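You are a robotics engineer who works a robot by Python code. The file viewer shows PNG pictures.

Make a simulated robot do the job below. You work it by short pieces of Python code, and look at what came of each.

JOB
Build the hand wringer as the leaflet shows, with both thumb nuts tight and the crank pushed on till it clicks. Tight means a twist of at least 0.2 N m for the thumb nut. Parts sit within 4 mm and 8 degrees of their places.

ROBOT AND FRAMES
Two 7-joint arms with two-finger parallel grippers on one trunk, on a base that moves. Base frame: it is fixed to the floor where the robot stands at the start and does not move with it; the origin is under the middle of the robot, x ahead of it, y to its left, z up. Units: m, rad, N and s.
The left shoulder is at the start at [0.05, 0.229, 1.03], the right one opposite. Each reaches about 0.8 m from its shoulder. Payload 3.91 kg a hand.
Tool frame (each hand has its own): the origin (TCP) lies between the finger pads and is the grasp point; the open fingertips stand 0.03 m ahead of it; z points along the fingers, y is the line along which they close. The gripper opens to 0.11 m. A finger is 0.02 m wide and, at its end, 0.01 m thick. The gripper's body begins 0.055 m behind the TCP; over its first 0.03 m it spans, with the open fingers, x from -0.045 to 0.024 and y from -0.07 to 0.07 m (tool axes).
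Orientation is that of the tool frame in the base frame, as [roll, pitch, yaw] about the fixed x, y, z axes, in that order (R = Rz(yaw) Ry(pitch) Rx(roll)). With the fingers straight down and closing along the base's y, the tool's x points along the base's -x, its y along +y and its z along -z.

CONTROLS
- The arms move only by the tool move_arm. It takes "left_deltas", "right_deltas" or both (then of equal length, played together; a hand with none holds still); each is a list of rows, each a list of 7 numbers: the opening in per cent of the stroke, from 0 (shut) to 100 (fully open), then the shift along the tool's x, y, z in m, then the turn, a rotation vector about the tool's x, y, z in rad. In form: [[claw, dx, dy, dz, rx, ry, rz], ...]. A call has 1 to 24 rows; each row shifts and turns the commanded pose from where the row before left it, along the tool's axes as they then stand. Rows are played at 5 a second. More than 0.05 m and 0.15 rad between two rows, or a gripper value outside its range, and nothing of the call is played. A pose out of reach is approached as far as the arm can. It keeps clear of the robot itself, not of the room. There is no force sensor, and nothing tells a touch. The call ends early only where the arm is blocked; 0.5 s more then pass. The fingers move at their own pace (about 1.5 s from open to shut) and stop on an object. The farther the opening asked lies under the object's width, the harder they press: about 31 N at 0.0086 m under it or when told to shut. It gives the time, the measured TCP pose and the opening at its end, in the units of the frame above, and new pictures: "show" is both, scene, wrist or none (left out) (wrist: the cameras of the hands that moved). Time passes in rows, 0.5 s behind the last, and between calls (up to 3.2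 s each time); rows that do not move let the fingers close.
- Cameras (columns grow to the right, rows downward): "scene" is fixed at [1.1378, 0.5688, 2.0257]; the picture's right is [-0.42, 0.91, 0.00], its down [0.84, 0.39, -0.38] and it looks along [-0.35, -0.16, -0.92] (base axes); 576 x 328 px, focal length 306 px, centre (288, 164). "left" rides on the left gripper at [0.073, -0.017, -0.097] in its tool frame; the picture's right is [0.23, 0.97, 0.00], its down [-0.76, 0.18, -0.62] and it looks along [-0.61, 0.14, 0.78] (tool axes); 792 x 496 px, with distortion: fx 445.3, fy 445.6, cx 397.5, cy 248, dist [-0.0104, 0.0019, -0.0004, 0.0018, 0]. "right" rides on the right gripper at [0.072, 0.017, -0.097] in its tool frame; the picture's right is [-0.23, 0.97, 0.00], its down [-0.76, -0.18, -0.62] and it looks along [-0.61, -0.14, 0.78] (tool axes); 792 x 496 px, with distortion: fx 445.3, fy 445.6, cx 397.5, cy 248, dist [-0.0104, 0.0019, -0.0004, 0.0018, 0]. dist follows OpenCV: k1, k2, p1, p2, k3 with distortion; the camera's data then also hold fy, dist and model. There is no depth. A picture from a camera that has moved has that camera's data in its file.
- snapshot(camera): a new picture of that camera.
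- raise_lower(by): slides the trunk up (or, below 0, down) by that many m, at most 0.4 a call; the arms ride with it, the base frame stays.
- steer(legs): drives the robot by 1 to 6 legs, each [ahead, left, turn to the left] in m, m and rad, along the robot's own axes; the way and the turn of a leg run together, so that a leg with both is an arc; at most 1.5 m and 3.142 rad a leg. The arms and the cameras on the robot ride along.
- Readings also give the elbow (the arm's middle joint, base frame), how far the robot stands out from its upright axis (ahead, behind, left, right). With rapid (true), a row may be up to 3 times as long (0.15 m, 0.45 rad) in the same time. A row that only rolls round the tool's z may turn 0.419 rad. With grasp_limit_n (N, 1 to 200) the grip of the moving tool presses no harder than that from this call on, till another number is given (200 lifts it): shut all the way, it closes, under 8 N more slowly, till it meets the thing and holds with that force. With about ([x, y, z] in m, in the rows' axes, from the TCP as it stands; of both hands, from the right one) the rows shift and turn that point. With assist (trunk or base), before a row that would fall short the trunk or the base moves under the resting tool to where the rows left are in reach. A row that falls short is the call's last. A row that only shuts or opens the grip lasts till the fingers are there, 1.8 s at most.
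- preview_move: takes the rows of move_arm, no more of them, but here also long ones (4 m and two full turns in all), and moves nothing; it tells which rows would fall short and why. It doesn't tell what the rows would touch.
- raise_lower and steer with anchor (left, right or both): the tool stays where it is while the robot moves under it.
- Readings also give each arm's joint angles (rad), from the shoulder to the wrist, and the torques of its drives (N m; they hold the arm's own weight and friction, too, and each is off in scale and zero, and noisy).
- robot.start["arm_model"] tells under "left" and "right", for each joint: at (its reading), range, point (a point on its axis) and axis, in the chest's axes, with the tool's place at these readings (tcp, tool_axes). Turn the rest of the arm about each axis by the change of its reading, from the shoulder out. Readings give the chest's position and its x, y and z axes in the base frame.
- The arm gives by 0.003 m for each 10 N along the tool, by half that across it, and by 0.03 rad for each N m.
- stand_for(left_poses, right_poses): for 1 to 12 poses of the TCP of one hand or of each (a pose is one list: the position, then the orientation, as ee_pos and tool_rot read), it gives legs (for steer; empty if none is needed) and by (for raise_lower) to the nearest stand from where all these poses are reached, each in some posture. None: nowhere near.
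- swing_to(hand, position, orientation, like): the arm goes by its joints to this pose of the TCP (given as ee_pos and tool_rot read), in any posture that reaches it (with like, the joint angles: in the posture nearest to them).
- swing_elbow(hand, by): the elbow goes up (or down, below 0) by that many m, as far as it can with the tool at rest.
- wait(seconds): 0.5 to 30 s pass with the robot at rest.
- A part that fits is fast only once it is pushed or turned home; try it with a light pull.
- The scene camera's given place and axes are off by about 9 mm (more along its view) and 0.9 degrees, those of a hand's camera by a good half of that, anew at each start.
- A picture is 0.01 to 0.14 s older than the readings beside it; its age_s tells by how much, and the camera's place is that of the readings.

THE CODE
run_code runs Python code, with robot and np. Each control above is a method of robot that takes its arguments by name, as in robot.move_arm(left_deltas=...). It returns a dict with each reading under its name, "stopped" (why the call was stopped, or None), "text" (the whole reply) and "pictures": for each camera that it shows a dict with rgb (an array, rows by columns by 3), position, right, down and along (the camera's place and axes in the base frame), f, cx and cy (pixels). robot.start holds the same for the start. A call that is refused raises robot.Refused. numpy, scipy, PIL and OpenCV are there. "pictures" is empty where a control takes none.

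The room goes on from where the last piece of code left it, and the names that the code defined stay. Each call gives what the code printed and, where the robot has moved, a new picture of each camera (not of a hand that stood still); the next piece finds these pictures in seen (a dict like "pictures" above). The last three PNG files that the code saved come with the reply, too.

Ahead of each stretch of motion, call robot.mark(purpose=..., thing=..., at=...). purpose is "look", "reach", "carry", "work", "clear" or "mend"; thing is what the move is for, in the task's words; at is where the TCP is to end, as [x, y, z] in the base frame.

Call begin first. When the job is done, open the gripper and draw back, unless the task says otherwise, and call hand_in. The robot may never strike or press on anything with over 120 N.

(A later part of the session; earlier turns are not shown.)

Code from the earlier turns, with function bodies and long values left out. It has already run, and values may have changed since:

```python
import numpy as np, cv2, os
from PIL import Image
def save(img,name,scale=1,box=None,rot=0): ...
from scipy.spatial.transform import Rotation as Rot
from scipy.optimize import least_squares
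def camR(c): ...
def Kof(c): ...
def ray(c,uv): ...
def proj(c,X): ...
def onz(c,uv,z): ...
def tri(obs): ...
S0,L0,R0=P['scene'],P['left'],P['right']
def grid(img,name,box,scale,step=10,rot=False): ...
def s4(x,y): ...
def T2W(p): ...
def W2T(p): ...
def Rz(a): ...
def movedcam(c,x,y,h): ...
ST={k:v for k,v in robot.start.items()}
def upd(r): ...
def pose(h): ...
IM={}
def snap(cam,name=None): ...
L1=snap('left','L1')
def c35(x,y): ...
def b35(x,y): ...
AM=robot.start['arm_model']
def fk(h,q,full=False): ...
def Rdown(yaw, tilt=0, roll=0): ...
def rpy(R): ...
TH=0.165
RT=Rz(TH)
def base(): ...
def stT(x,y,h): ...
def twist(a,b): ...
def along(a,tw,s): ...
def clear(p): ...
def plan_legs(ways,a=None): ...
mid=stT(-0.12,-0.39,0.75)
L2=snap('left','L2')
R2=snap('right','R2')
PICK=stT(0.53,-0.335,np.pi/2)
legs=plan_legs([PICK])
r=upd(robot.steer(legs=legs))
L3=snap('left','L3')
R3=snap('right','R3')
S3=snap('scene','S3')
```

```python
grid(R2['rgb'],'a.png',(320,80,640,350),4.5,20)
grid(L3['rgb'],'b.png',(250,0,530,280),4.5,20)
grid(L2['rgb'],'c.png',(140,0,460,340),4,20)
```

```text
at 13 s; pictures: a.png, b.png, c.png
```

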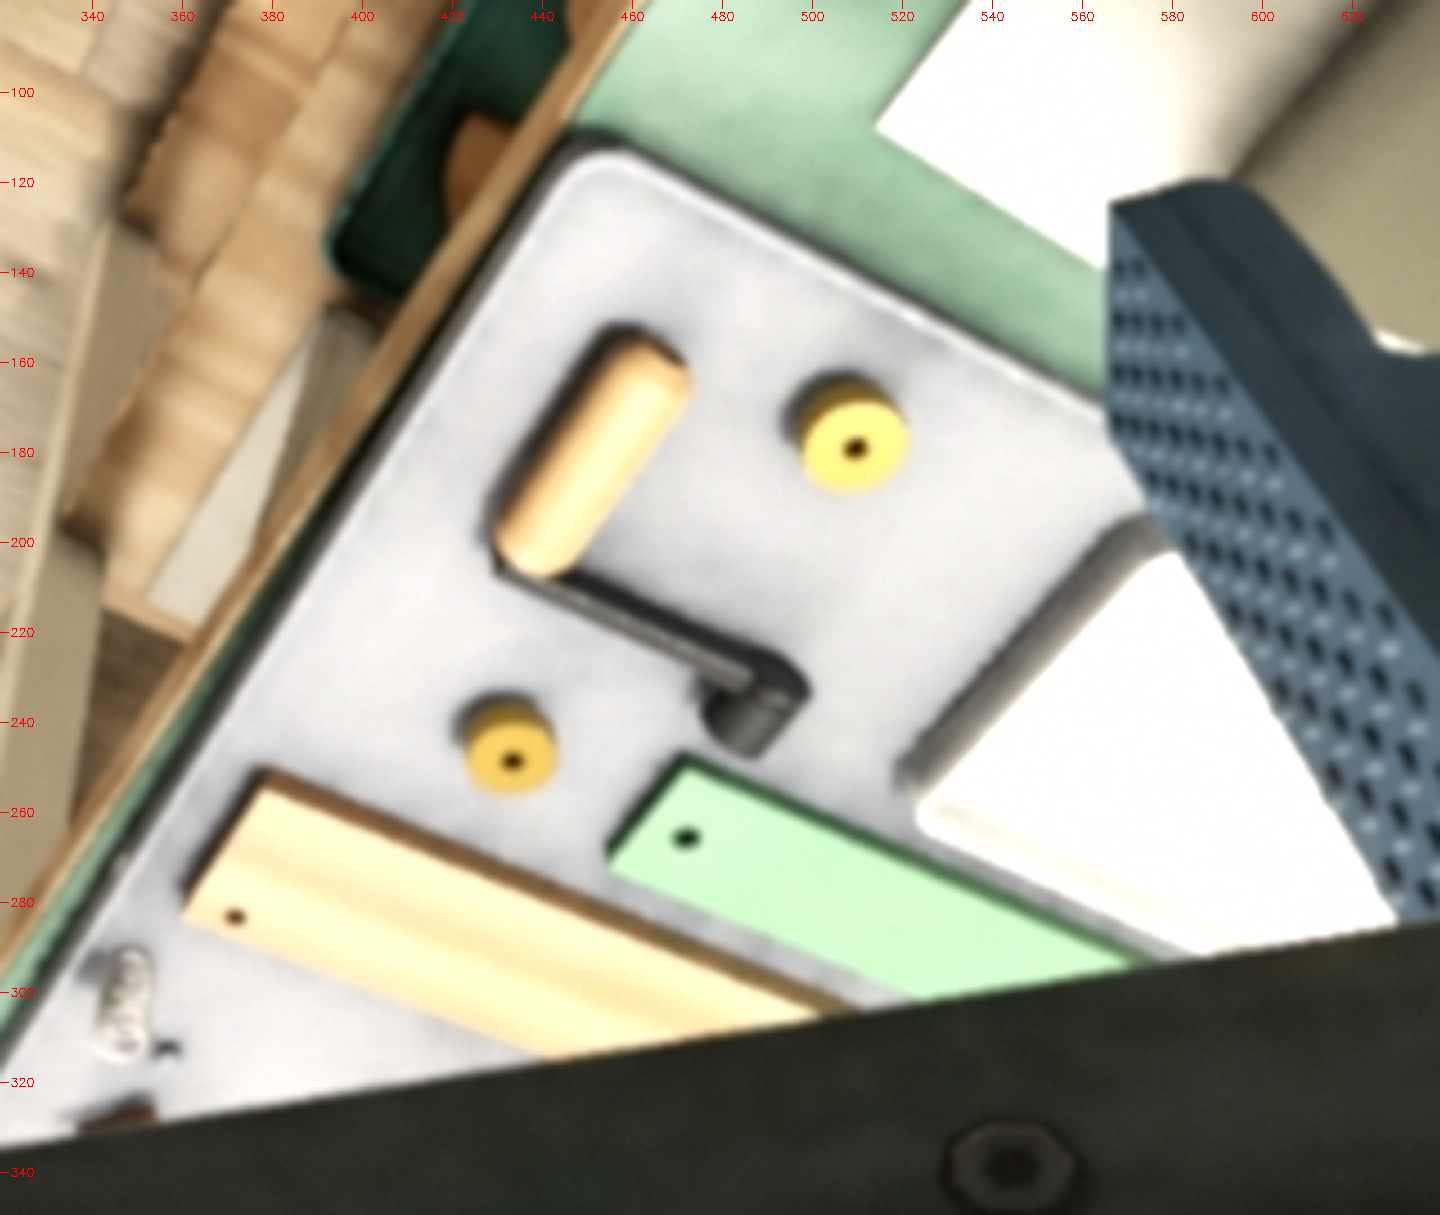

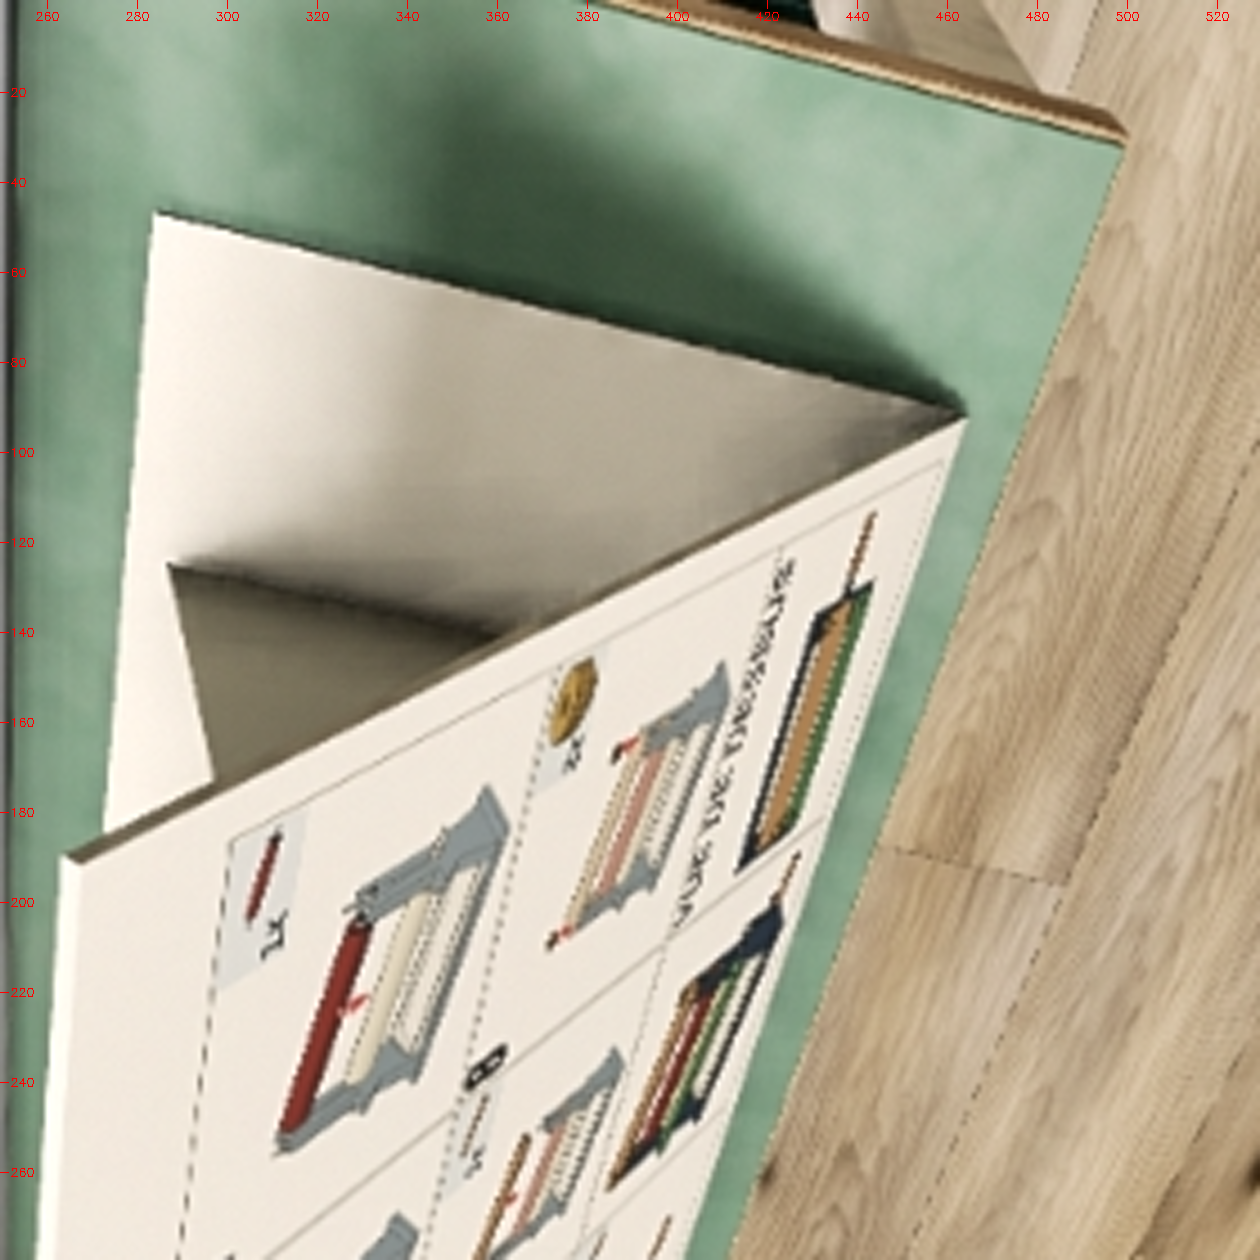

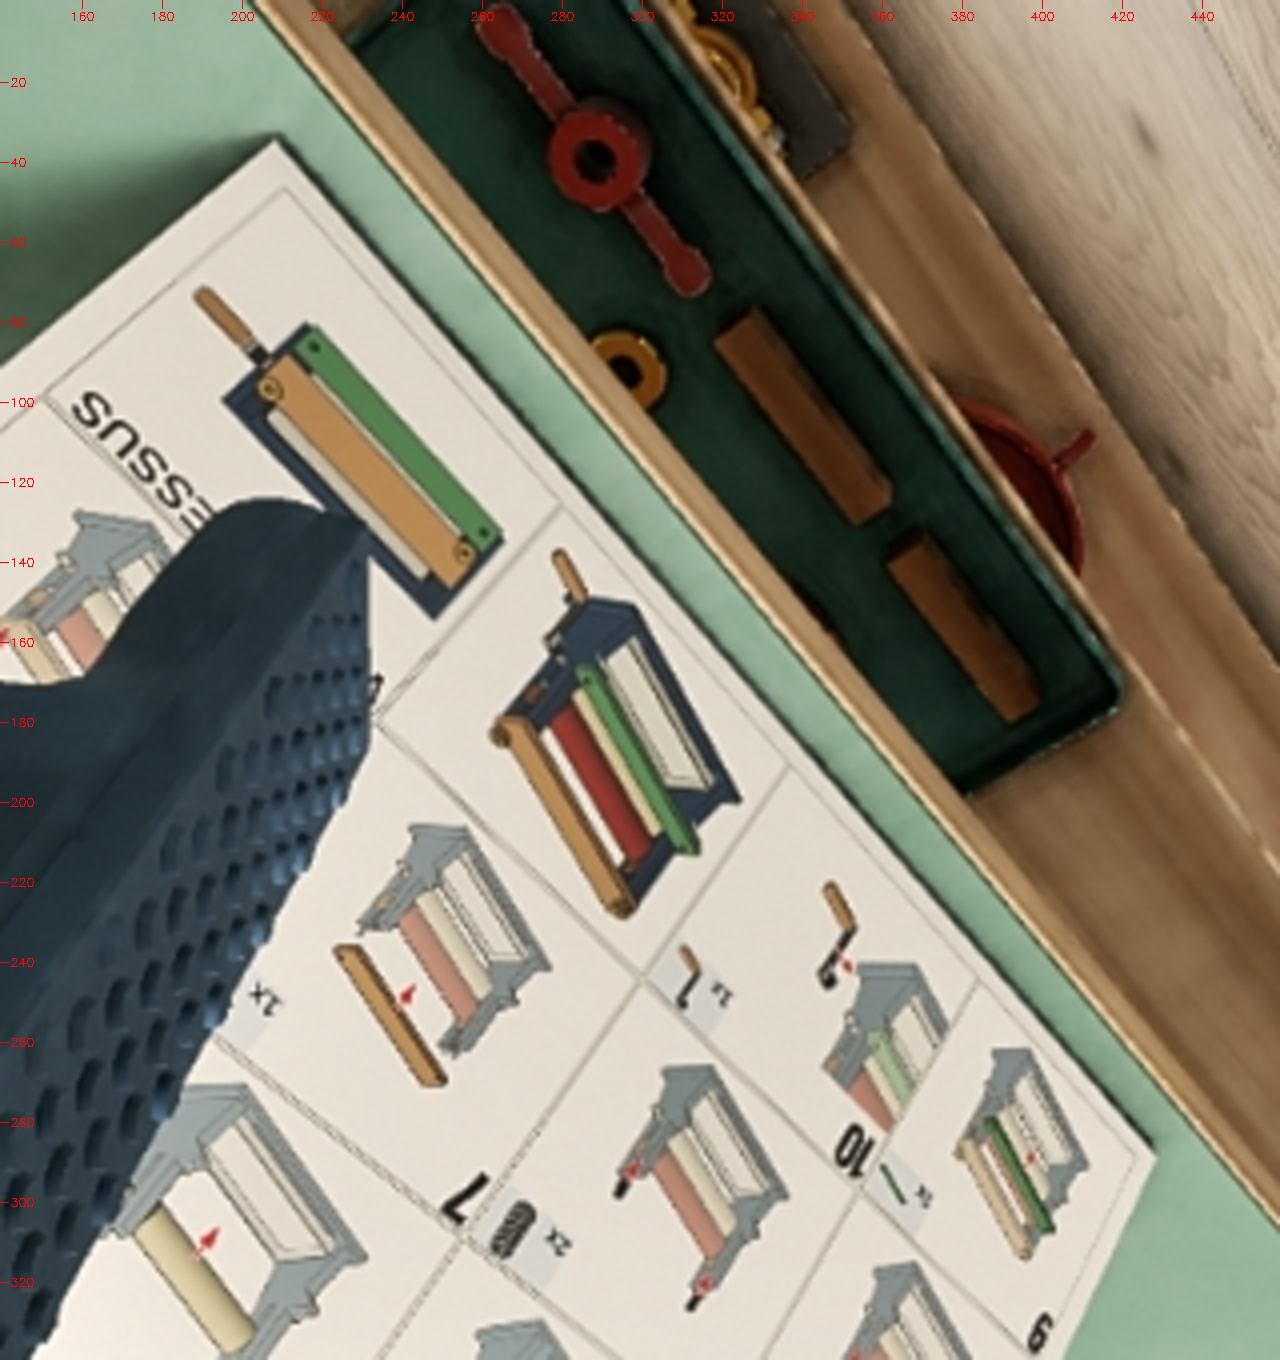

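```python
def tool_uv(c,pts): return proj(c,c['tp']+np.array(pts)@c['tR'].T)
tips=[[0.01,-0.055,0.03],[-0.01,-0.055,0.03],[0.01,0.055,0.03],[-0.01,0.055,0.03]]
print(tool_uv(L3,tips));print(tool_uv(R3,tips))
a=np.hstack([grid(L1['rgb'],None,(190,115,260,205),8,10),grid(L3['rgb'],None,(555,190,625,280),8,10)])
b=np.hstack([grid(R2['rgb'],None,(215,180,285,270),8,10),grid(R3['rgb'],None,(550,110,620,200),8,10)])
Image.fromarray(np.vstack([a,b])).save('a.png')
```

```text
[[227.0817 119.5097]
 [227.4375 176.9516]
 [566.0539 190.4476]
 [540.7826 237.0604]]
[[228.5026 197.7582]
 [253.7629 243.8072]
 [567.9365 125.9405]
 [567.6369 183.0145]]
at 13 s; pictures: a.png
```

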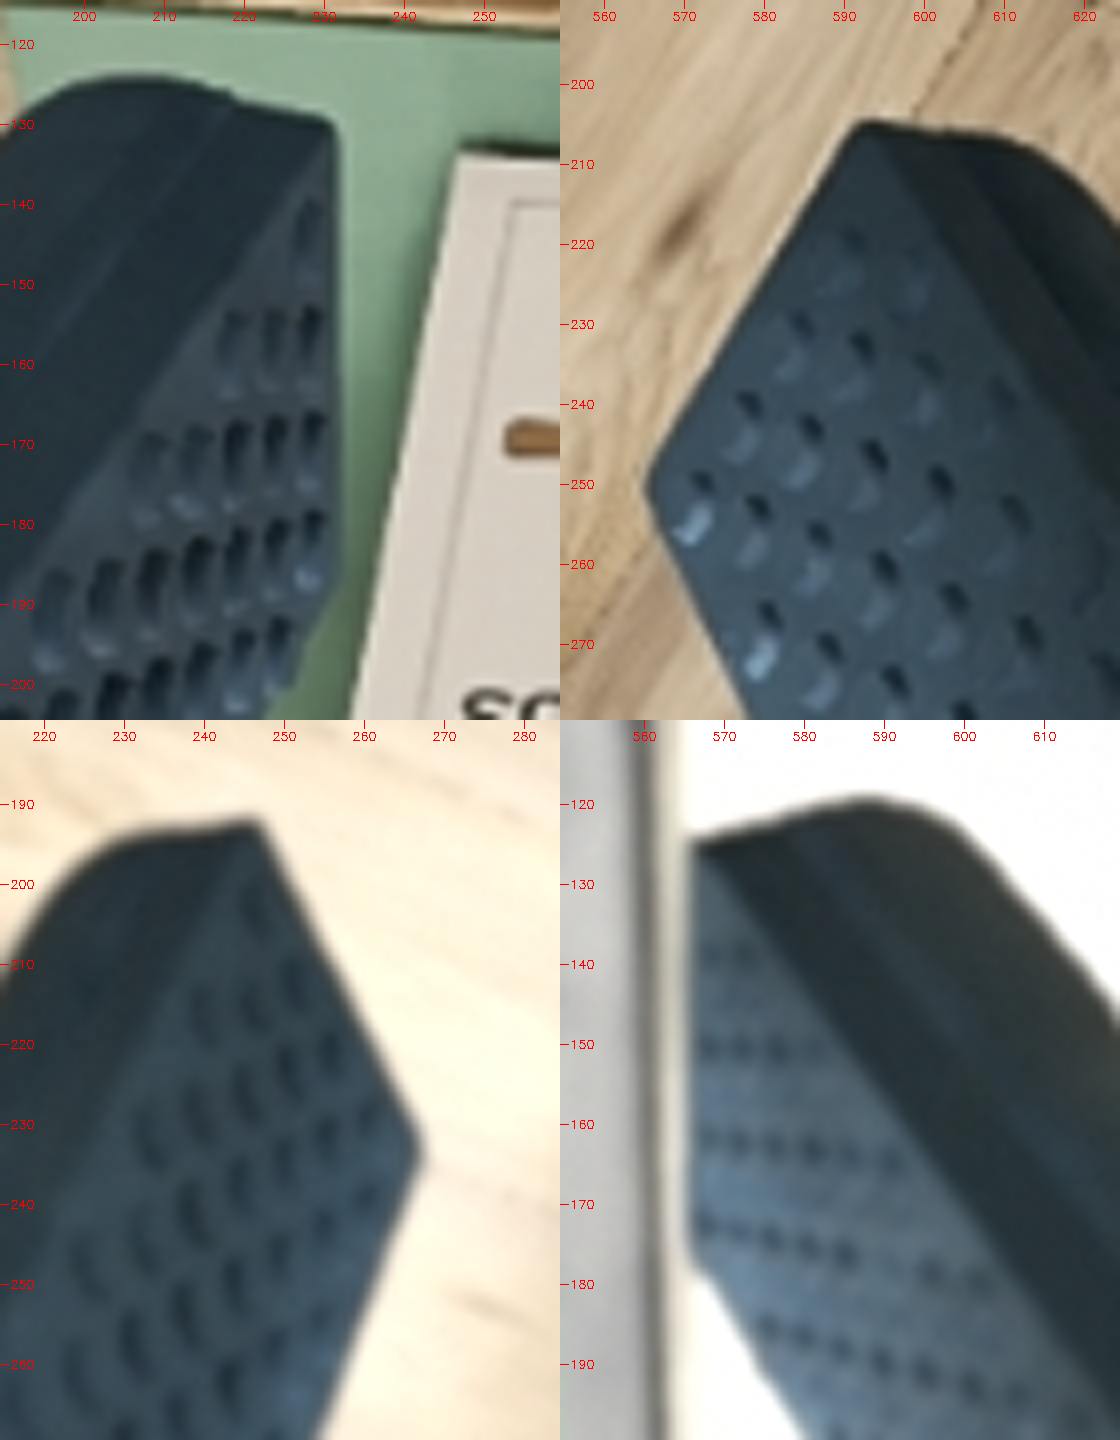

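```python
def cp(x0,y0,s): return lambda X,Y:(x0+(X+.5)/s-.5,y0+(Y+.5)/s-.5)
OBS=[]
def add(im,f,**pts):
    for k,v in pts.items(): OBS.append((im,k,np.array(f(*v) if f else v,float)))
IM['S0']=dict(S0,cam='scene')
add('L3',cp(0,0,4.5),nut2=(320,117),nut1=(955,356),gh1=(378,402),wh2=(315,943),stand=(1281,213),gFR=(265,322),gNR=(466,360),wNL=(357,991),wFL=(138,955))
add('L3',cp(250,0,4.5),tab=(1126,147),lBR=(967,416),lTR=(80,864),gridBR=(943,459),grid32=(782,548))
add('R3',cp(240,0,4.5),gh1=(1253,240),gh2=(1326,1161),wh2=(1115,907),gFR=(1143,194),gNR=(1352,142),wNL=(1152,945),wFL=(943,990))
add('R2',cp(320,80,4.5),nut1=(855,448),nut2=(513,761),gh1=(686,838),wh1=(235,916),stand=(876,127),gFR=(609,864),gNR=(685,768))
add('R1',cp(560,0,4),tab=(233,147),lBR=(522,113),stand=(512,746),nut1=(685,897),gridBR=(580,123),grid32=(762,400))
add('R0',None,tab=(341.5,99))
add('L2',cp(140,0,4),lBR=(275,139),gridBR=(285,186),grid32=(44,398),lBL=(1157,1157),g1112=(561,508),g1011=(789,766),g910=(979,981),g910t=(861,1188))
add('L1',cp(170,90,4),lBR=(311,177),gridBR=(336,201),g1112=(691,224),g1011=(1042,247))
add('L1',cp(492,110,4),lBL=(461,190),g910=(101,190));add('L1',None,tab=(189.5,114.3),g910t=c35(486,716),g12t=c35(441,127))
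add('L0',cp(0,40,4),g1112=(296,196),g1011=(680,220),g910=(1064,244));add('L0',None,lBL=b35(111,1044),g910t=b35(513,799),g12t=b35(620,178),pinR=(502.3,294.3),pinL=(756.5,291.5))
add('S0',None,nut1=(225,151.5),nut2=(210,178.5),gh1=(224.5,182.5),gh2=(288.3,196.7),wh1=(192.5,198),wh2=(259.5,202.7),stand=(222,138),tab=(222.5,101),pinR=(357,145),pinL=(428.3,156.3),lTR=(211,96.5))
TIPS={'left':[(231.7,129.5),(232.5,187.5),(591.5,204.3),(564.7,250.3)],'right':[(247,191.5),(268,234),(565.6,124.3),(565.6,177.5)]}
# nominal mounts in tool frame
NOM={}
for h,c in(('left',L3),('right',R3)):
    cs=[v for v in IM.values() if v['cam']==h]
    t=np.mean([(v['position']-v['tp'])@v['tR'] for v in cs],0)
    M=np.mean([camR(v)@v['tR'] for v in cs],0);u,_,vt=np.linalg.svd(M);NOM[h]=(t,u@vt)
    print(h,t,np.std([(v['position']-v['tp'])@v['tR'] for v in cs],0))
CAL={'left':np.zeros(6),'right':np.zeros(6),'scene':np.zeros(6)}
def rv(v): return cv2.Rodrigues(np.array(v,float))[0]
def cal(c,k=None,dp=None):
    h=c['cam'];k=CAL[h] if k is None else k;d=dict(c)
    if h=='scene':
        M=camR(c);d['position']=c['position']+k[:3]@M;M=rv(k[3:])@M
    else:
        t,M=NOM[h];t=t+k[:3]@M;M=rv(k[3:])@M
        tp,tR=c['tp'],c['tR']
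        if dp is not None: tp=tp+dp[:3];tR=rv(dp[3:])@tR
        d['position']=tp+tR@t;M=M@tR.T;d['tp']=tp;d['tR']=tR
    d['right'],d['down'],d['along']=M
    return d
def fproj(c,X):
    Y=(np.atleast_2d(X)-c['position'])@camR(c).T;x=Y[:,0]/Y[:,2];y=Y[:,1]/Y[:,2]
    k1,k2,p1,p2,k3=c.get('dist',np.zeros(5));r2=x*x+y*y;g=1+k1*r2+k2*r2*r2
    return np.stack([c['f']*(x*g+2*p1*x*y+p2*(r2+2*x*x))+c['cx'],c.get('fy',c['f'])*(y*g+p1*(r2+2*y*y)+2*p2*x*y)+c['cy']],1)
proj=fproj
PT={};DP={}
def BA(verbose=True):
    names=sorted({o[1] for o in OBS if sum(p[1]==o[1] for p in OBS)>1});obs=[o for o in OBS if o[1] in names]
    ims=sorted({o[0] for o in obs if IM[o[0]]['cam']!='scene'})
    X0=[tri([(cal(IM[o[0]]),o[2]) for o in obs if o[1]==n])[0] for n in names]
    x0=np.concatenate([CAL['left'],CAL['right'],CAL['scene'],np.zeros(3),np.zeros(6*len(ims)),np.ravel(X0)])
    allims=sorted({o[0] for o in obs})
    idx={i:[names.index(o[1]) for o in obs if o[0]==i] for i in allims};uv={i:np.array([o[2] for o in obs if o[0]==i]) for i in allims}
    def res(x):
        K={'left':x[:6],'right':x[6:12],'scene':x[12:18]};f=x[18:21];dp=x[21:21+6*len(ims)].reshape(-1,6);X=x[21+6*len(ims):].reshape(-1,3)
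        r=[]
        for i in allims:
            c=cal(IM[i],K[IM[i]['cam']],dp[ims.index(i)] if i in ims else None)
            r.append(((fproj(c,X[idx[i]])-uv[i])/0.6).ravel())
        w,g,z=0.01+f[0],0.055+f[1],0.03+f[2];tp=np.array([[w,-g,z],[-w,-g,z],[w,g,z],[-w,g,z]])
        for h,c0 in(('left',L3),('right',R3)):
            c=cal(c0,K[h]);r.append(((fproj(c,c['tp']+tp@c['tR'].T)-TIPS[h])/0.6).ravel())
            r.append(K[h]/np.array([.004,.004,.008,.006,.006,.006]))
        r+=[K['scene']/np.array([.007,.007,.015,.012,.012,.012]),f/np.array([.001,.0005,.0005]),(dp/np.array([.0007]*3+[.0018]*3)).ravel()]
        return np.concatenate(r)
    s=least_squares(res,x0,loss='soft_l1',f_scale=2,x_scale=0.001);x=s.x
    CAL['left'],CAL['right'],CAL['scene']=x[:6],x[6:12],x[12:18]
    sd=np.sqrt(np.diag(np.linalg.inv(s.jac.T@s.jac)))
    for i,d in zip(ims,x[21:21+6*len(ims)].reshape(-1,6)): DP[i]=d
    for n,X in zip(names,x[21+6*len(ims):].reshape(-1,3)): PT[n]=X
    if verbose:
        print('cost',s.cost,len(s.fun)-len(x))
        for j,h in enumerate(CAL): print(h,CAL[h],'sd',sd[6*j:6*j+6])
        print('finger',x[18:21])
        for i in allims:
            e=fproj(C(i),np.array([PT[names[j]] for j in idx[i]]))-uv[i];print(i,'max px',np.abs(e).max().round(2),names[idx[i][np.abs(e).max(1).argmax()]],DP.get(i))
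def C(n): return cal(IM[n],None,DP.get(n))
BA()
for n,X in PT.items(): print(n,W2T(X))
```

```text
left [ 0.0723 -0.0176 -0.0964] [0.0005 0.0006 0.0009]
right [ 0.073   0.0161 -0.0963] [0.0012 0.0013 0.0008]
cost 26.907207527077496 86
left [-0.0044 -0.0044  0.0074  0.     -0.0001 -0.0012] sd [0.0003 0.0005 0.0012 0.0026 0.0018 0.0015]
right [-0.0022  0.0013 -0.0107  0.0054 -0.0055  0.0017] sd [0.0005 0.0005 0.0013 0.0028 0.0027 0.0018]
scene [-0.0019  0.0056  0.006  -0.0004  0.0057 -0.0173] sd [0.006  0.0067 0.0045 0.0053 0.0045 0.0045]
finger [-0.0004  0.0001 -0.    ]
L0 max px 0.34 g910t [-0.0002  0.0001  0.      0.0001  0.0001  0.0005]
L1 max px 0.38 lBR [-0.0002 -0.0001  0.0001 -0.0001  0.0004 -0.001 ]
L2 max px 0.61 g910t [ 0.0001  0.0004 -0.      0.001  -0.0002  0.0007]
L3 max px 0.43 gFR [ 0.0001 -0.0001 -0.0002 -0.0005 -0.     -0.0002]
R0 max px 0.14 tab [ 0.0002  0.0001  0.      0.0003 -0.0005  0.0002]
R1 max px 0.42 gridBR [-0.      0.      0.0001  0.0004 -0.0001  0.0006]
R2 max px 0.48 gFR [ 0.0002 -0.0004  0.0001 -0.0006 -0.0009 -0.0005]
R3 max px 0.48 gFR [-0.0003  0.     -0.     -0.0001  0.0008  0.0001]
S0 max px 3.31 tab None
g1011 [0.0204 0.2766 0.8104]
g1112 [0.0202 0.1759 0.81  ]
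g12t [0.1517 0.3769 1.0368]
g910 [0.0208 0.378  0.8104]
g910t [0.0643 0.377  0.8847]
gFR [0.4314 0.1393 0.8104]
gNR [0.3875 0.1378 0.8109]
gh1 [0.4091 0.1529 0.8119]
gh2 [0.401  0.424  0.8111]
grid32 [0.0627 0.0758 0.8856]
gridBR [0.0195 0.0752 0.8102]
lBL [0.0172 0.4867 0.8034]
lBR [0.0158 0.0663 0.8026]
lTR [0.166  0.0684 1.0602]
nut1 [0.2748 0.1087 0.8172]
nut2 [0.4062 0.0882 0.8173]
pinL [0.1489 0.9153 0.9361]
pinR [0.1682 0.6416 0.9376]
stand [0.2082 0.0658 0.8006]
tab [-0.0003  0.0026  0.7965]
wFL [0.504  0.3337 0.8145]
wNL [0.446  0.3322 0.8141]
wh1 [0.5028 0.0474 0.8154]
wh2 [0.4546 0.3178 0.8136]
at 13 s; pictures: none, as the robot has not moved
```

```python
OBS[:]=[o for o in OBS if not(o[0]=='S0' and o[1]=='tab')];BA(False)
A=cp(240,0,4.5);B=cp(480,0,4.5);Lc=cp(0,0,4.5)
def triT(*obs):
    X,e=tri([(C(n) if isinstance(n,str) else n,uv) for n,uv in obs]);return W2T(X),e.round(4)
def onzT(n,uv,z): return W2T(onz(C(n) if isinstance(n,str) else n,uv,z))
print('drip FR',triT(('R3',B(383,419)),('L3',Lc(582,643))))
for z in(0.815,0.82):
    print(z,onzT('R3',B(383,419),z),onzT('R3',B(906,297),z),onzT('R3',B(395,1213),z),onzT('L3',Lc(1054,1386),z),onzT('L3',Lc(582,643),z))
def fit_cyl(c,edgeA,edgeB,floor):
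    # two silhouette lines (2 px each); cylinder lying with its bottom at floor
    ns=[]
    o=c['position']
    for e in(edgeA,edgeB):
        n=np.cross(ray(c,e[0])[1],ray(c,e[1])[1]);ns.append(n/np.linalg.norm(n))
    ax=np.cross(*ns);ax/=np.linalg.norm(ax)
    mid=ray(c,np.mean([*edgeA,*edgeB],0))[1]
    ns=[n*np.sign(n@mid) for n in ns]
    # n.(p-o)=r for both, p_z=floor+r, ax.(p-o)=0.3*ax.mid
    M=np.array([[*ns[0],-1],[*ns[1],-1],[0,0,1,-1],[*ax,0]]);b=[ns[0]@o,ns[1]@o,floor,ax@(o+0.45*mid)]
    s=np.linalg.solve(M,b);return W2T(s[:3]),ax@RT,s[3]
print('white',fit_cyl(C('R3'),[A(206,606),A(500,1290)],[A(414,552),A(662,1250)],0.801))
print('red',fit_cyl(C('R3'),[A(514,520),A(750,1245)],[A(723,478),A(908,1208)],0.801))
for k,v in dict(wtip=(196,308),wcol=(238,412),wcol2=(295,556),wface=(308,572),wfar=(617,1355),rtip=(568,337),rcol=(605,478),rface=(617,493),rfar=(852,1313)).items(): print(k,onzT('R3',A(*v),0.825))
for k,v in {'red e1':(207,215.5),'red e2':(282,233),'white e1':(195,233),'white e2':(277.5,252.5),'white b1':(210,236.5),'white b2':(268.7,250.3)}.items(): print(k,onzT('S0',v,0.825))
print('blk1 pin',triT(('R3',A(155,102)),('S0',(185,226.5))),'blk2',triT(('R3',A(1102,1157)),('S0',(273.5,208.5))),'spr2',triT(('R3',A(1062,1312)),('S0',(288.5,217.3))))
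```

```text
drip FR (array([0.3664, 0.2007, 0.8184]), array([0.0006, 0.0006]))
0.815 [0.3656 0.2015 0.815 ] [0.2534 0.1988 0.815 ] [0.359  0.4507 0.815 ] [0.2498 0.4485 0.815 ] [0.3682 0.2035 0.815 ]
0.82 [0.367  0.1993 0.82  ] [0.256  0.1967 0.82  ] [0.3605 0.4458 0.82  ] [0.2485 0.4429 0.82  ] [0.3656 0.2004 0.82  ]
white (array([0.6304, 0.2332, 0.8259]), array([-0.0251,  0.9997,  0.0071]), np.float64(0.02490196316560501))
red (array([0.5549, 0.236 , 0.8252]), array([-0.0272,  0.9996, -0.009 ]), np.float64(0.0241846436533348))
wtip [0.6353 0.1126 0.825 ]
wcol [0.6346 0.1358 0.825 ]
wcol2 [0.6337 0.1705 0.825 ]
wface [0.632  0.1749 0.825 ]
wfar [0.6253 0.4429 0.825 ]
rtip [0.5586 0.1362 0.825 ]
rcol [0.5586 0.1684 0.825 ]
rface [0.5567 0.1724 0.825 ]
rfar [0.5498 0.441  0.825 ]
red e1 [0.5596 0.1343 0.825 ]
red e2 [0.5511 0.4389 0.825 ]
white e1 [0.6357 0.1132 0.825 ]
white e2 [0.6254 0.4414 0.825 ]
white b1 [0.6336 0.1741 0.825 ]
white b2 [0.6261 0.4071 0.825 ]
blk1 pin (array([0.6239, 0.0709, 0.8385]), array([0.0007, 0.0007])) blk2 (array([0.4693, 0.3828, 0.8386]), array([0.0003, 0.0003])) spr2 (array([0.4868, 0.4482, 0.8314]), array([0.0003, 0.0003]))
at 13 s; pictures: none, as the robot has not moved
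```

```python
from scipy.interpolate import PchipInterpolator
from scipy.spatial.transform import RotationSpline, Slerp
GRIP={'left':100.,'right':100.}
def RD(yaw,tilt=0,roll=0): return Rdown(TH+np.radians(yaw),np.radians(tilt),np.radians(roll))   # table-frame yaw, degrees
def pct(g): return float(np.clip(g/0.11*100,0,100))
def ang(Ra,Rb): return np.linalg.norm(Rot.from_matrix(Ra.T@Rb).as_rotvec())
def curve(h,wps,start=None):
    p0,R0_=pose(h) if start is None else start
    Ps=[p0];Rs=[R0_];Gs=[GRIP[h]]
    for w in wps:
        Ps.append(Ps[-1] if w[0] is None else np.array(w[0],float));Rs.append(Rs[-1] if len(w)<2 or w[1] is None else w[1]);Gs.append(Gs[-1] if len(w)<3 or w[2] is None else w[2])
    s=[0]
    for i in range(1,len(Ps)): s.append(s[-1]+max(np.linalg.norm(Ps[i]-Ps[i-1])/0.05,ang(Rs[i-1],Rs[i])/0.15,1e-3))
    s=np.array(s);fp=PchipInterpolator(s,np.array(Ps));fr=Slerp(s,Rot.from_matrix(np.array(Rs)))
    return s[-1],lambda u:(fp(u*s[-1]),fr(min(u*s[-1],s[-1])).as_matrix(),float(np.interp(u*s[-1],s,Gs)))
def ease(n):
    w=np.ones(n)
    if n>=5: w[0]=.5;w[-1]=.4;w[-2]=.75
    elif n>=2: w[-1]=.6
    return np.concatenate([[0],np.cumsum(w)/w.sum()]).clip(0,1)
def mkrows(f,n):
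    Q=[f(u) for u in ease(n)];rows=[]
    for a,b in zip(Q[:-1],Q[1:]):
        rows.append([b[2]]+list((b[0]-a[0])@a[1])+list(Rot.from_matrix(a[1].T@b[1]).as_rotvec()))
    return [[float(x) for x in r] for r in rows],Q
def plan(speed=0.9,nmin=1,**W):
    F={h:curve(h,w) for h,w in W.items()}
    n=max(nmin,int(np.ceil(max(f[0] for f in F.values())/speed)))
    while True:
        out={h:mkrows(f[1],n) for h,f in F.items()}
        if all(np.linalg.norm(r[1:4])<=0.0495*min(1,speed*1.1) and np.linalg.norm(r[4:])<=0.148*min(1,speed*1.1) for o in out.values() for r in o[0]): return out
        n+=1
def show(h):
    p,R=pose(h);Rt=RT.T@R
    print(h,'T',W2T(p),'z',Rt[:,2].round(3),'x',Rt[:,0].round(3),'gap',ST[h+'_finger_gap'],'elbowT',W2T(ST[h+'_elbow']).round(3),'q',ST[h+'_joint angles'],'tq',ST[h+'_joint torques'])
def play(rows,**kw):
    n=len(next(iter(rows.values())));k=int(np.ceil(n/24));m=int(np.ceil(n/k))
    for i in range(0,n,m):
        r=upd(robot.move_arm(**{h+'_deltas':v[i:i+m] for h,v in rows.items()},**kw))
        for h,v in rows.items(): GRIP[h]=v[i:i+m][-1][0]
        extra=[l for l in r['text'].split('\n') if not any(l.startswith(k_) for k_ in ST)]
        if extra: print('TEXT:',extra)
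        if r['stopped']: break
    for h in rows: show(h)
    return r
def go(speed=0.9,nmin=1,kw={},**W):
    out=plan(speed,nmin,**W);return play({h:o[0] for h,o in out.items()},**kw)
def prev(speed=0.9,**W):
    out=plan(speed,**W);rows={h:o[0] for h,o in out.items()};n=len(next(iter(rows.values())))
    if n>24:
        rows={h:mkrows(curve(h,w)[1],24)[0] for h,w in W.items()}
    print(n,'rows:',robot.preview_move(**{h+'_deltas':v for h,v in rows.items()})['text']);return out
def grip(h,g,**kw): return play({h:[[float(g),0,0,0,0,0,0]]},**kw)
def chest(): return np.array(ST['chest position'],float),np.array(ST['chest axes'],float).T
def ik(h,p,R,q0,ch=None,iters=60):
    cp_,cR=chest() if ch is None else ch;p=(p-cp_)@cR;R=cR.T@R;q=np.array(q0,float);lim=np.array(AM[h]['range'])
    for _ in range(iters):
        P_,Rt,pts,ax=fk(h,q,True);e=np.concatenate([p-P_,0.3*Rot.from_matrix(R@Rt.T).as_rotvec()])
        if np.linalg.norm(e)<2e-4: break
        J=np.vstack([np.cross(ax,P_-pts).T,0.3*ax.T]);free=np.ones(7,bool)
        for _ in range(3):
            Jf=J*free;dq=Jf.T@np.linalg.solve(Jf@Jf.T+1e-4*np.eye(6),e)
            bad=((q+dq<lim[:,0])|(q+dq>lim[:,1]))&free
            if not bad.any(): break
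            free&=~bad
        dq*=min(1,0.3/np.abs(dq).max());q=np.clip(q+dq,lim[:,0],lim[:,1])
    return q,np.linalg.norm(e),pts@cR.T+cp_
def sim(out):
    for h,(rows,Q) in out.items():
        q=np.array(ST[h+'_joint angles'])
        for i,(p,R,g) in enumerate(Q):
            q,e,pts=ik(h,p,R,q)
            if i%3==0 or i==len(Q)-1: print(h,i,'tcp',W2T(p).round(3),'wr',W2T(pts[5]).round(3),'el',W2T(pts[3]).round(3),'q',q.round(2),round(e,4))
Rd=RD(91.5,15);Rw=RD(91.5,5)
gD=T2W([0.3612,0.3345,0.8375]);gW=T2W([0.6289,0.293,0.8375])
WL=[(T2W([0.28,0.06,1.17]),RD(91,6),60),(T2W([0.355,0.2,1.06]),Rd,40),(gD+[0,0,0.09]-Rd[:,2]*0.0,Rd,pct(0.022))]
WR=[(T2W([0.62,0.2,1.06]),Rw,75),(gW+[0,0,0.10],Rw,pct(0.07))]
out=prev(left=WL,right=WR);sim(out)
grid(S3['rgb'],'a.png',(0,0,260,280),5,20)
```

```text
15 rows: left hand would fall short: row 10, 11, 12, 13, 14, 15 (row 10: joint 1, 2 at its end (1 is at the shoulder); short by 0.016 m and 0.017 rad; another posture of the arm reaches the last pose; with assist the robot looks for a place from which the rows are in reach)
left 0 tcp [ 0.102 -0.009  1.192] wr [ 0.102 -0.009  1.382] el [ 0.075 -0.274  1.243] q [ 0.03  2.3   0.4   1.42  2.31 -2.    0.17] 0.0
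left 3 tcp [0.217 0.02  1.184] wr [0.217 0.009 1.374] el [ 0.114 -0.256  1.277] q [-0.05  2.47  0.53  1.57  2.49 -1.79  0.42] 0.0
left 6 tcp [0.3   0.084 1.157] wr [0.3   0.058 1.346] el [ 0.138 -0.185  1.276] q [-0.33  2.55  0.81  1.54  2.4  -1.64  0.64] 0.0
left 9 tcp [0.35  0.179 1.078] wr [0.351 0.134 1.263] el [ 0.144 -0.074  1.198] q [-0.88  2.56  1.29  1.46  1.94 -1.6   0.85] 0.0
left 12 tcp [0.364 0.271 0.994] wr [0.337 0.188 1.172] el [ 0.144 -0.042  1.146] q [-1.1   2.56  1.29  1.39  1.76 -1.38  0.79] 0.0381
left 15 tcp [0.361 0.334 0.927] wr [0.309 0.208 1.111] el [ 0.143 -0.041  1.142] q [-1.1   2.56  1.07  1.36  1.82 -1.11  0.72] 0.0808
right 0 tcp [0.514 0.084 1.165] wr [0.514 0.084 1.355] el [ 0.754 -0.035  1.219] q [ 2.22  0.06 -1.43  1.06  2.09 -2.01  1.17] 0.0
right 3 tcp [0.563 0.123 1.135] wr [0.563 0.117 1.325] el [ 0.797 -0.024  1.2  ] q [ 2.15  0.2  -1.47  1.16  2.01 -1.96  1.07] 0.0
right 6 tcp [0.607 0.168 1.092] wr [0.607 0.156 1.282] el [ 0.829 -0.016  1.174] q [ 2.06  0.3  -1.52  1.19  1.9  -1.88  0.94] 0.0
right 9 tcp [0.623 0.216 1.043] wr [0.623 0.199 1.232] el [ 0.829 -0.003  1.147] q [ 1.97  0.3  -1.57  1.12  1.81 -1.78  0.82] 0.0
right 12 tcp [0.628 0.261 0.985] wr [0.629 0.245 1.174] el [0.81  0.012 1.117] q [ 1.86  0.24 -1.62  0.95  1.74 -1.68  0.69] 0.0
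right 15 tcp [0.629 0.293 0.937] wr [0.629 0.276 1.127] el [0.785 0.022 1.091] q [ 1.77  0.16 -1.65  0.77  1.7  -1.61  0.59] 0.0
at 13 s; pictures: scene, a.png
```

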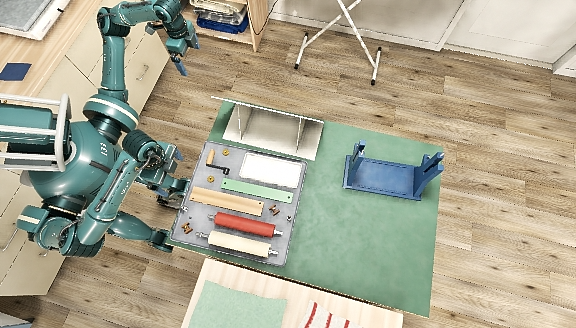

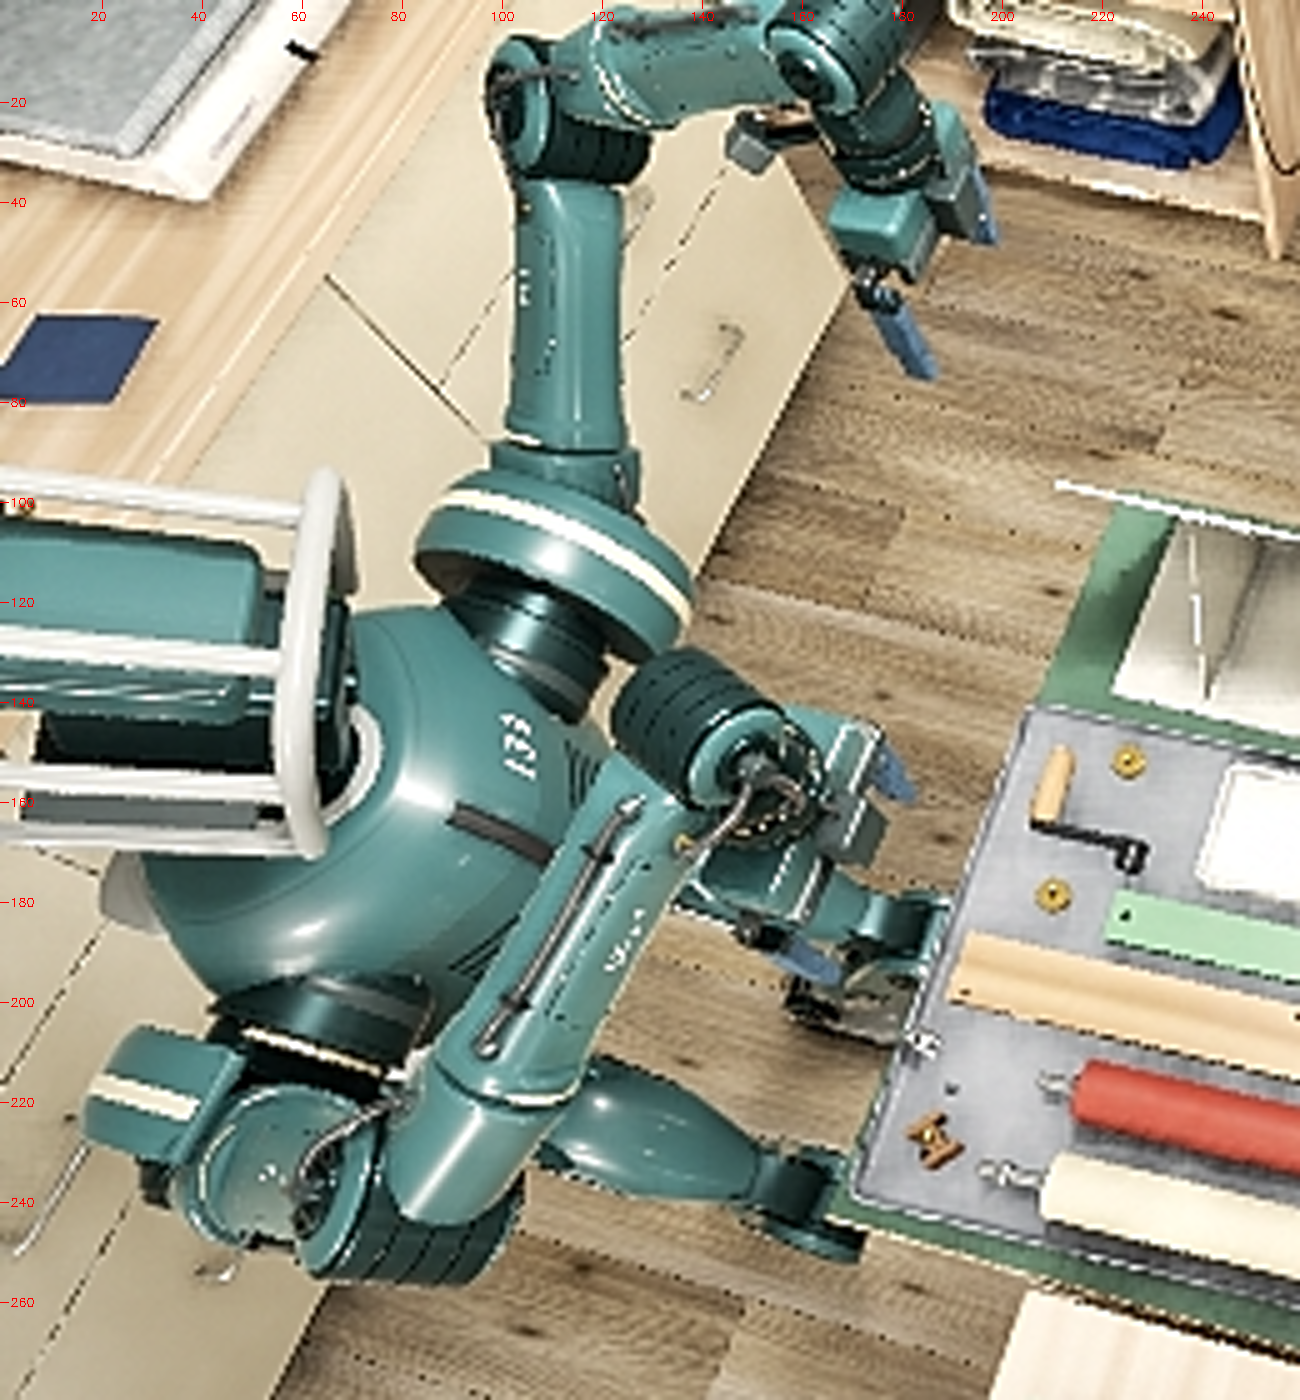

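```python
def fkW(h,q):
    cp_,cR=chest();p,R,pts,ax=fk(h,q,True);return cR@p+cp_,cR@R,pts@cR.T+cp_
for tgt,like in((T2W([0.33,0.10,1.15]),[2.0,0.4,-1.55,1.1,1.85,-1.8,0.2]),(T2W([0.33,0.10,1.15]),[2.3,0.7,-2.0,1.3,2.2,-1.7,0.2]),(T2W([0.35,0.15,1.13]),[2.2,0.3,-2.0,1.3,2.2,-1.6,0.2])):
    q1,e,pts=ik('left',tgt,RD(91.5,15),like);print(q1.round(2),e,W2T(pts[3]))
    q0=np.array(ST['left_joint angles'])
    for s in np.linspace(0,1,7):
        p,R,pts=fkW('left',q0+(q1-q0)*s);print('   tcp',W2T(p).round(3),'wr',W2T(pts[5]).round(3),'el',W2T(pts[3]).round(3))
    q=q1
    for p in(T2W([0.355,0.2,1.06]),gD+[0,0,.09],gD):
        q,e,pts=ik('left',p,Rd,q);print('  ->',q.round(2),round(e,4),W2T(pts[3]).round(3))
```

```text
[ 2.27  0.71 -1.51  1.6   1.92 -1.9   0.98] 2.668934023453068e-05 [ 0.1117 -0.0954  1.1895]
   tcp [ 0.103 -0.009  1.191] wr [ 0.104 -0.01   1.381] el [ 0.074 -0.275  1.242]
   tcp [ 0.027 -0.048  1.143] wr [-0.014 -0.072  1.327] el [ 0.024 -0.323  1.166]
   tcp [ 0.015 -0.033  1.077] wr [-0.064 -0.066  1.246] el [-0.005 -0.312  1.084]
   tcp [0.064 0.023 1.042] wr [-0.037 -0.003  1.201] el [-0.009 -0.251  1.033]
   tcp [0.153 0.079 1.055] wr [0.058 0.065 1.219] el [ 0.011 -0.17   1.037]
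   tcp [0.252 0.105 1.1  ] wr [0.192 0.086 1.279] el [ 0.053 -0.108  1.097]
   tcp [0.33 0.1  1.15] wr [0.331 0.051 1.334] el [ 0.112 -0.095  1.19 ]
  -> [ 2.06  0.58 -1.61  1.42  1.74 -1.68  0.87] 0.0 [ 0.146 -0.045  1.155]
  -> [ 1.76  0.27 -1.69  0.79  1.62 -1.42  0.54] 0.0 [0.234 0.015 1.084]
  -> [ 1.62  0.29 -1.74  0.84  1.56 -1.27  0.59] 0.0 [0.227 0.018 1.042]
[ 2.61  0.66 -2.    1.6   2.16 -1.65  0.85] 3.074516401789001e-06 [ 0.1234 -0.1478  1.246 ]
   tcp [ 0.103 -0.009  1.191] wr [ 0.104 -0.01   1.381] el [ 0.074 -0.275  1.242]
   tcp [ 0.024 -0.047  1.136] wr [-0.027 -0.076  1.316] el [ 0.022 -0.329  1.16 ]
   tcp [ 0.024 -0.02   1.065] wr [-0.073 -0.059  1.223] el [-0.006 -0.312  1.074]
   tcp [0.095 0.046 1.039] wr [-0.026  0.019  1.182] el [-0.008 -0.241  1.033]
   tcp [0.2   0.095 1.063] wr [0.088 0.086 1.216] el [ 0.016 -0.161  1.06 ]
   tcp [0.292 0.107 1.105] wr [0.224 0.093 1.281] el [ 0.062 -0.12   1.144]
   tcp [0.33 0.1  1.15] wr [0.331 0.051 1.334] el [ 0.123 -0.148  1.246]
  -> [ 2.34  0.51 -2.07  1.42  2.04 -1.43  0.79] 0.0 [ 0.163 -0.078  1.218]
  -> [ 1.91  0.22 -2.1   0.79  2.   -1.27  0.5 ] 0.0 [0.247 0.008 1.121]
  -> [ 1.78  0.24 -2.15  0.84  1.94 -1.11  0.56] 0.0 [0.242 0.017 1.082]
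[ 2.53  0.53 -2.08  1.46  2.16 -1.55  0.79] 0.00018960599787442577 [ 0.1565 -0.1194  1.2507]
   tcp [ 0.103 -0.009  1.191] wr [ 0.104 -0.01   1.381] el [ 0.074 -0.275  1.242]
   tcp [ 0.018 -0.04   1.128] wr [-0.038 -0.071  1.306] el [ 0.019 -0.325  1.155]
   tcp [ 0.02  -0.003  1.047] wr [-0.085 -0.043  1.201] el [-0.008 -0.301  1.066]
   tcp [0.1   0.074 1.015] wr [-0.029  0.05   1.152] el [-0.005 -0.222  1.025]
   tcp [0.217 0.13  1.037] wr [0.098 0.127 1.185] el [ 0.028 -0.136  1.056]
   tcp [0.315 0.148 1.078] wr [0.242 0.139 1.253] el [ 0.084 -0.092  1.145]
   tcp [0.35 0.15 1.13] wr [0.351 0.101 1.314] el [ 0.156 -0.119  1.251]
  -> [ 2.38  0.49 -2.13  1.42  2.09 -1.4   0.77] 0.0002 [ 0.168 -0.083  1.226]
  -> [ 1.92  0.21 -2.15  0.79  2.05 -1.25  0.49] 0.0 [0.249 0.007 1.125]
  -> [ 1.8   0.22 -2.2   0.84  2.   -1.09  0.55] 0.0 [0.245 0.016 1.087]
at 13 s; pictures: none, as the robot has not moved
```

```python
for tgt,R_,like in((T2W([0.30,-0.02,1.19]),RD(91.5,15),[2.7,0.9,-2.0,1.7,2.2,-1.7,0.9]),(T2W([0.28,0.0,1.2]),RD(91.5,15),[2.7,0.9,-1.8,1.7,2.2,-1.7,0.9]),(T2W([0.25,-0.02,1.2]),RD(91.5,15),[2.5,1.0,-1.6,1.7,2.0,-1.9,0.9])):
    q1,e,pts=ik('left',tgt,R_,like);print(q1.round(2),e,W2T(pts[3]))
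    q0=np.array(ST['left_joint angles'])
    for s in np.linspace(0,1,7):
        p,R,pts=fkW('left',q0+(q1-q0)*s);print('   tcp',W2T(p).round(3),'wr',W2T(pts[5]).round(3),'el',W2T(pts[3]).round(3))
    q=q1
    for p in(T2W([0.33,0.1,1.15]),T2W([0.355,0.2,1.06]),gD+[0,0,.09],gD):
        q,e,pts=ik('left',p,Rd,q);print('  ->',q.round(2),round(e,4),W2T(pts[3]).round(3))
```

```text
[ 2.86  0.85 -1.92  1.82  2.31 -1.85  0.97] 4.0668367315003216e-07 [ 0.0782 -0.2171  1.2368]
   tcp [ 0.103 -0.009  1.191] wr [ 0.104 -0.01   1.381] el [ 0.074 -0.275  1.242]
   tcp [ 0.037 -0.063  1.152] wr [-0.01  -0.091  1.334] el [ 0.026 -0.339  1.167]
   tcp [ 0.039 -0.054  1.099] wr [-0.053 -0.094  1.26 ] el [-0.002 -0.332  1.084]
   tcp [ 0.099 -0.011  1.086] wr [-0.016 -0.04   1.234] el [-0.01  -0.272  1.043]
   tcp [0.187 0.016 1.116] wr [0.081 0.002 1.273] el [ 0.002 -0.204  1.068]
   tcp [0.264 0.008 1.157] wr [ 0.201 -0.013  1.335] el [ 0.033 -0.176  1.147]
   tcp [ 0.3  -0.02  1.19] wr [ 0.301 -0.069  1.374] el [ 0.078 -0.217  1.237]
  -> [ 2.6   0.66 -1.99  1.6   2.16 -1.65  0.85] 0.0 [ 0.123 -0.147  1.245]
  -> [ 2.34  0.51 -2.06  1.42  2.04 -1.43  0.79] 0.0 [ 0.163 -0.078  1.217]
  -> [ 1.9   0.22 -2.1   0.79  1.99 -1.27  0.5 ] 0.0 [0.246 0.008 1.121]
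  -> [ 1.78  0.24 -2.14  0.84  1.94 -1.11  0.56] 0.0 [0.242 0.017 1.081]
[ 2.76  0.87 -1.84  1.73  2.23 -1.92  0.92] 6.712317198334636e-05 [ 0.0743 -0.1998  1.226 ]
   tcp [ 0.103 -0.009  1.191] wr [ 0.104 -0.01   1.381] el [ 0.074 -0.275  1.242]
   tcp [ 0.034 -0.063  1.153] wr [-0.011 -0.09   1.336] el [ 0.027 -0.337  1.168]
   tcp [ 0.028 -0.057  1.099] wr [-0.059 -0.095  1.263] el [-0.002 -0.332  1.087]
   tcp [ 0.079 -0.012  1.081] wr [-0.031 -0.042  1.232] el [-0.01  -0.275  1.043]
   tcp [0.16  0.023 1.109] wr [0.057 0.006 1.268] el [ 0.001 -0.206  1.062]
   tcp [0.237 0.024 1.156] wr [0.174 0.003 1.334] el [ 0.03  -0.171  1.135]
   tcp [ 0.28 -0.    1.2 ] wr [ 0.281 -0.049  1.384] el [ 0.074 -0.2    1.226]
  -> [ 2.54  0.68 -1.9   1.6   2.11 -1.7   0.88] 0.0 [ 0.118 -0.137  1.235]
  -> [ 2.29  0.53 -1.98  1.42  1.98 -1.48  0.81] 0.0 [ 0.157 -0.071  1.206]
  -> [ 1.88  0.24 -2.02  0.79  1.92 -1.3   0.51] 0.0 [0.243 0.01  1.114]
  -> [ 1.75  0.25 -2.07  0.84  1.87 -1.14  0.57] 0.0 [0.238 0.017 1.075]
[ 2.5   1.04 -1.54  1.89  2.11 -1.9   1.  ] 0.05769872583199848 [ 0.042  -0.1816  1.1696]
   tcp [ 0.103 -0.009  1.191] wr [ 0.104 -0.01   1.381] el [ 0.074 -0.275  1.242]
   tcp [ 0.042 -0.06   1.159] wr [ 0.008 -0.085  1.344] el [ 0.032 -0.335  1.178]
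   tcp [ 0.032 -0.063  1.109] wr [-0.036 -0.102  1.282] el [ 0.003 -0.341  1.103]
   tcp [ 0.07  -0.031  1.084] wr [-0.02  -0.07   1.246] el [-0.01  -0.3    1.052]
   tcp [0.138 0.004 1.096] wr [ 0.047 -0.031  1.259] el [-0.007 -0.237  1.048]
   tcp [0.213 0.015 1.131] wr [ 0.148 -0.024  1.305] el [ 0.011 -0.189  1.093]
   tcp [0.27  0.002 1.166] wr [ 0.253 -0.06   1.345] el [ 0.042 -0.182  1.17 ]
  -> [ 2.36  0.71 -1.65  1.6   1.98 -1.83  0.95] 0.0 [ 0.112 -0.11   1.205]
  -> [ 2.14  0.57 -1.74  1.42  1.82 -1.61  0.86] 0.0 [ 0.148 -0.054  1.173]
  -> [ 1.8   0.26 -1.81  0.79  1.72 -1.38  0.53] 0.0 [0.236 0.013 1.095]
  -> [ 1.67  0.28 -1.85  0.84  1.67 -1.22  0.59] 0.0 [0.23  0.018 1.054]
at 13 s; pictures: none, as the robot has not moved
```

```python
robot.mark(purpose='reach',thing='drip tray',at=[float(x) for x in gD])
r=upd(robot.swing_to(hand='left',position=[float(x) for x in T2W([0.30,-0.02,1.19])],orientation=[float(x) for x in rpy(Rd)],like=[2.75,0.87,-1.85,1.8,2.25,-1.9,0.97]))
show('left');print(ST['chest position'],ST['clock'])
L4=snap('left','L4')
WL=[(T2W([0.345,0.13,1.12]),Rd,60),(gD+[0,0,0.09],Rd,pct(0.03))]
out=prev(left=WL,right=WR);sim(out)
```

```text
Traceback (most recent call last):
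  File "code20", line 3, in <module>
    r=upd(robot.swing_to(hand='left',position=[float(x) for x in T2W([0.30,-0.02,1.19])],orientation=[float(x) for x in rpy(Rd)],like=[2.75,0.87,-1.85,1.8,2.25,-1.9,0.97]))
          ~~~~~~~~~~~~~~^^^^^^^^^^^^^^^^^^^^^^^^^^^^^^^^^^^^^^^^^^^^^^^^^^^^^^^^^^^^^^^^^^^^^^^^^^^^^^^^^^^^^^^^^^^^^^^^^^^^^^^^^^^^^^^^^^^^^^^^^^^^^^^^^^^^^^^^^^^^^^^^^^^
Refused: it found no way there; nothing moved
at 13 s; pictures: scene
```

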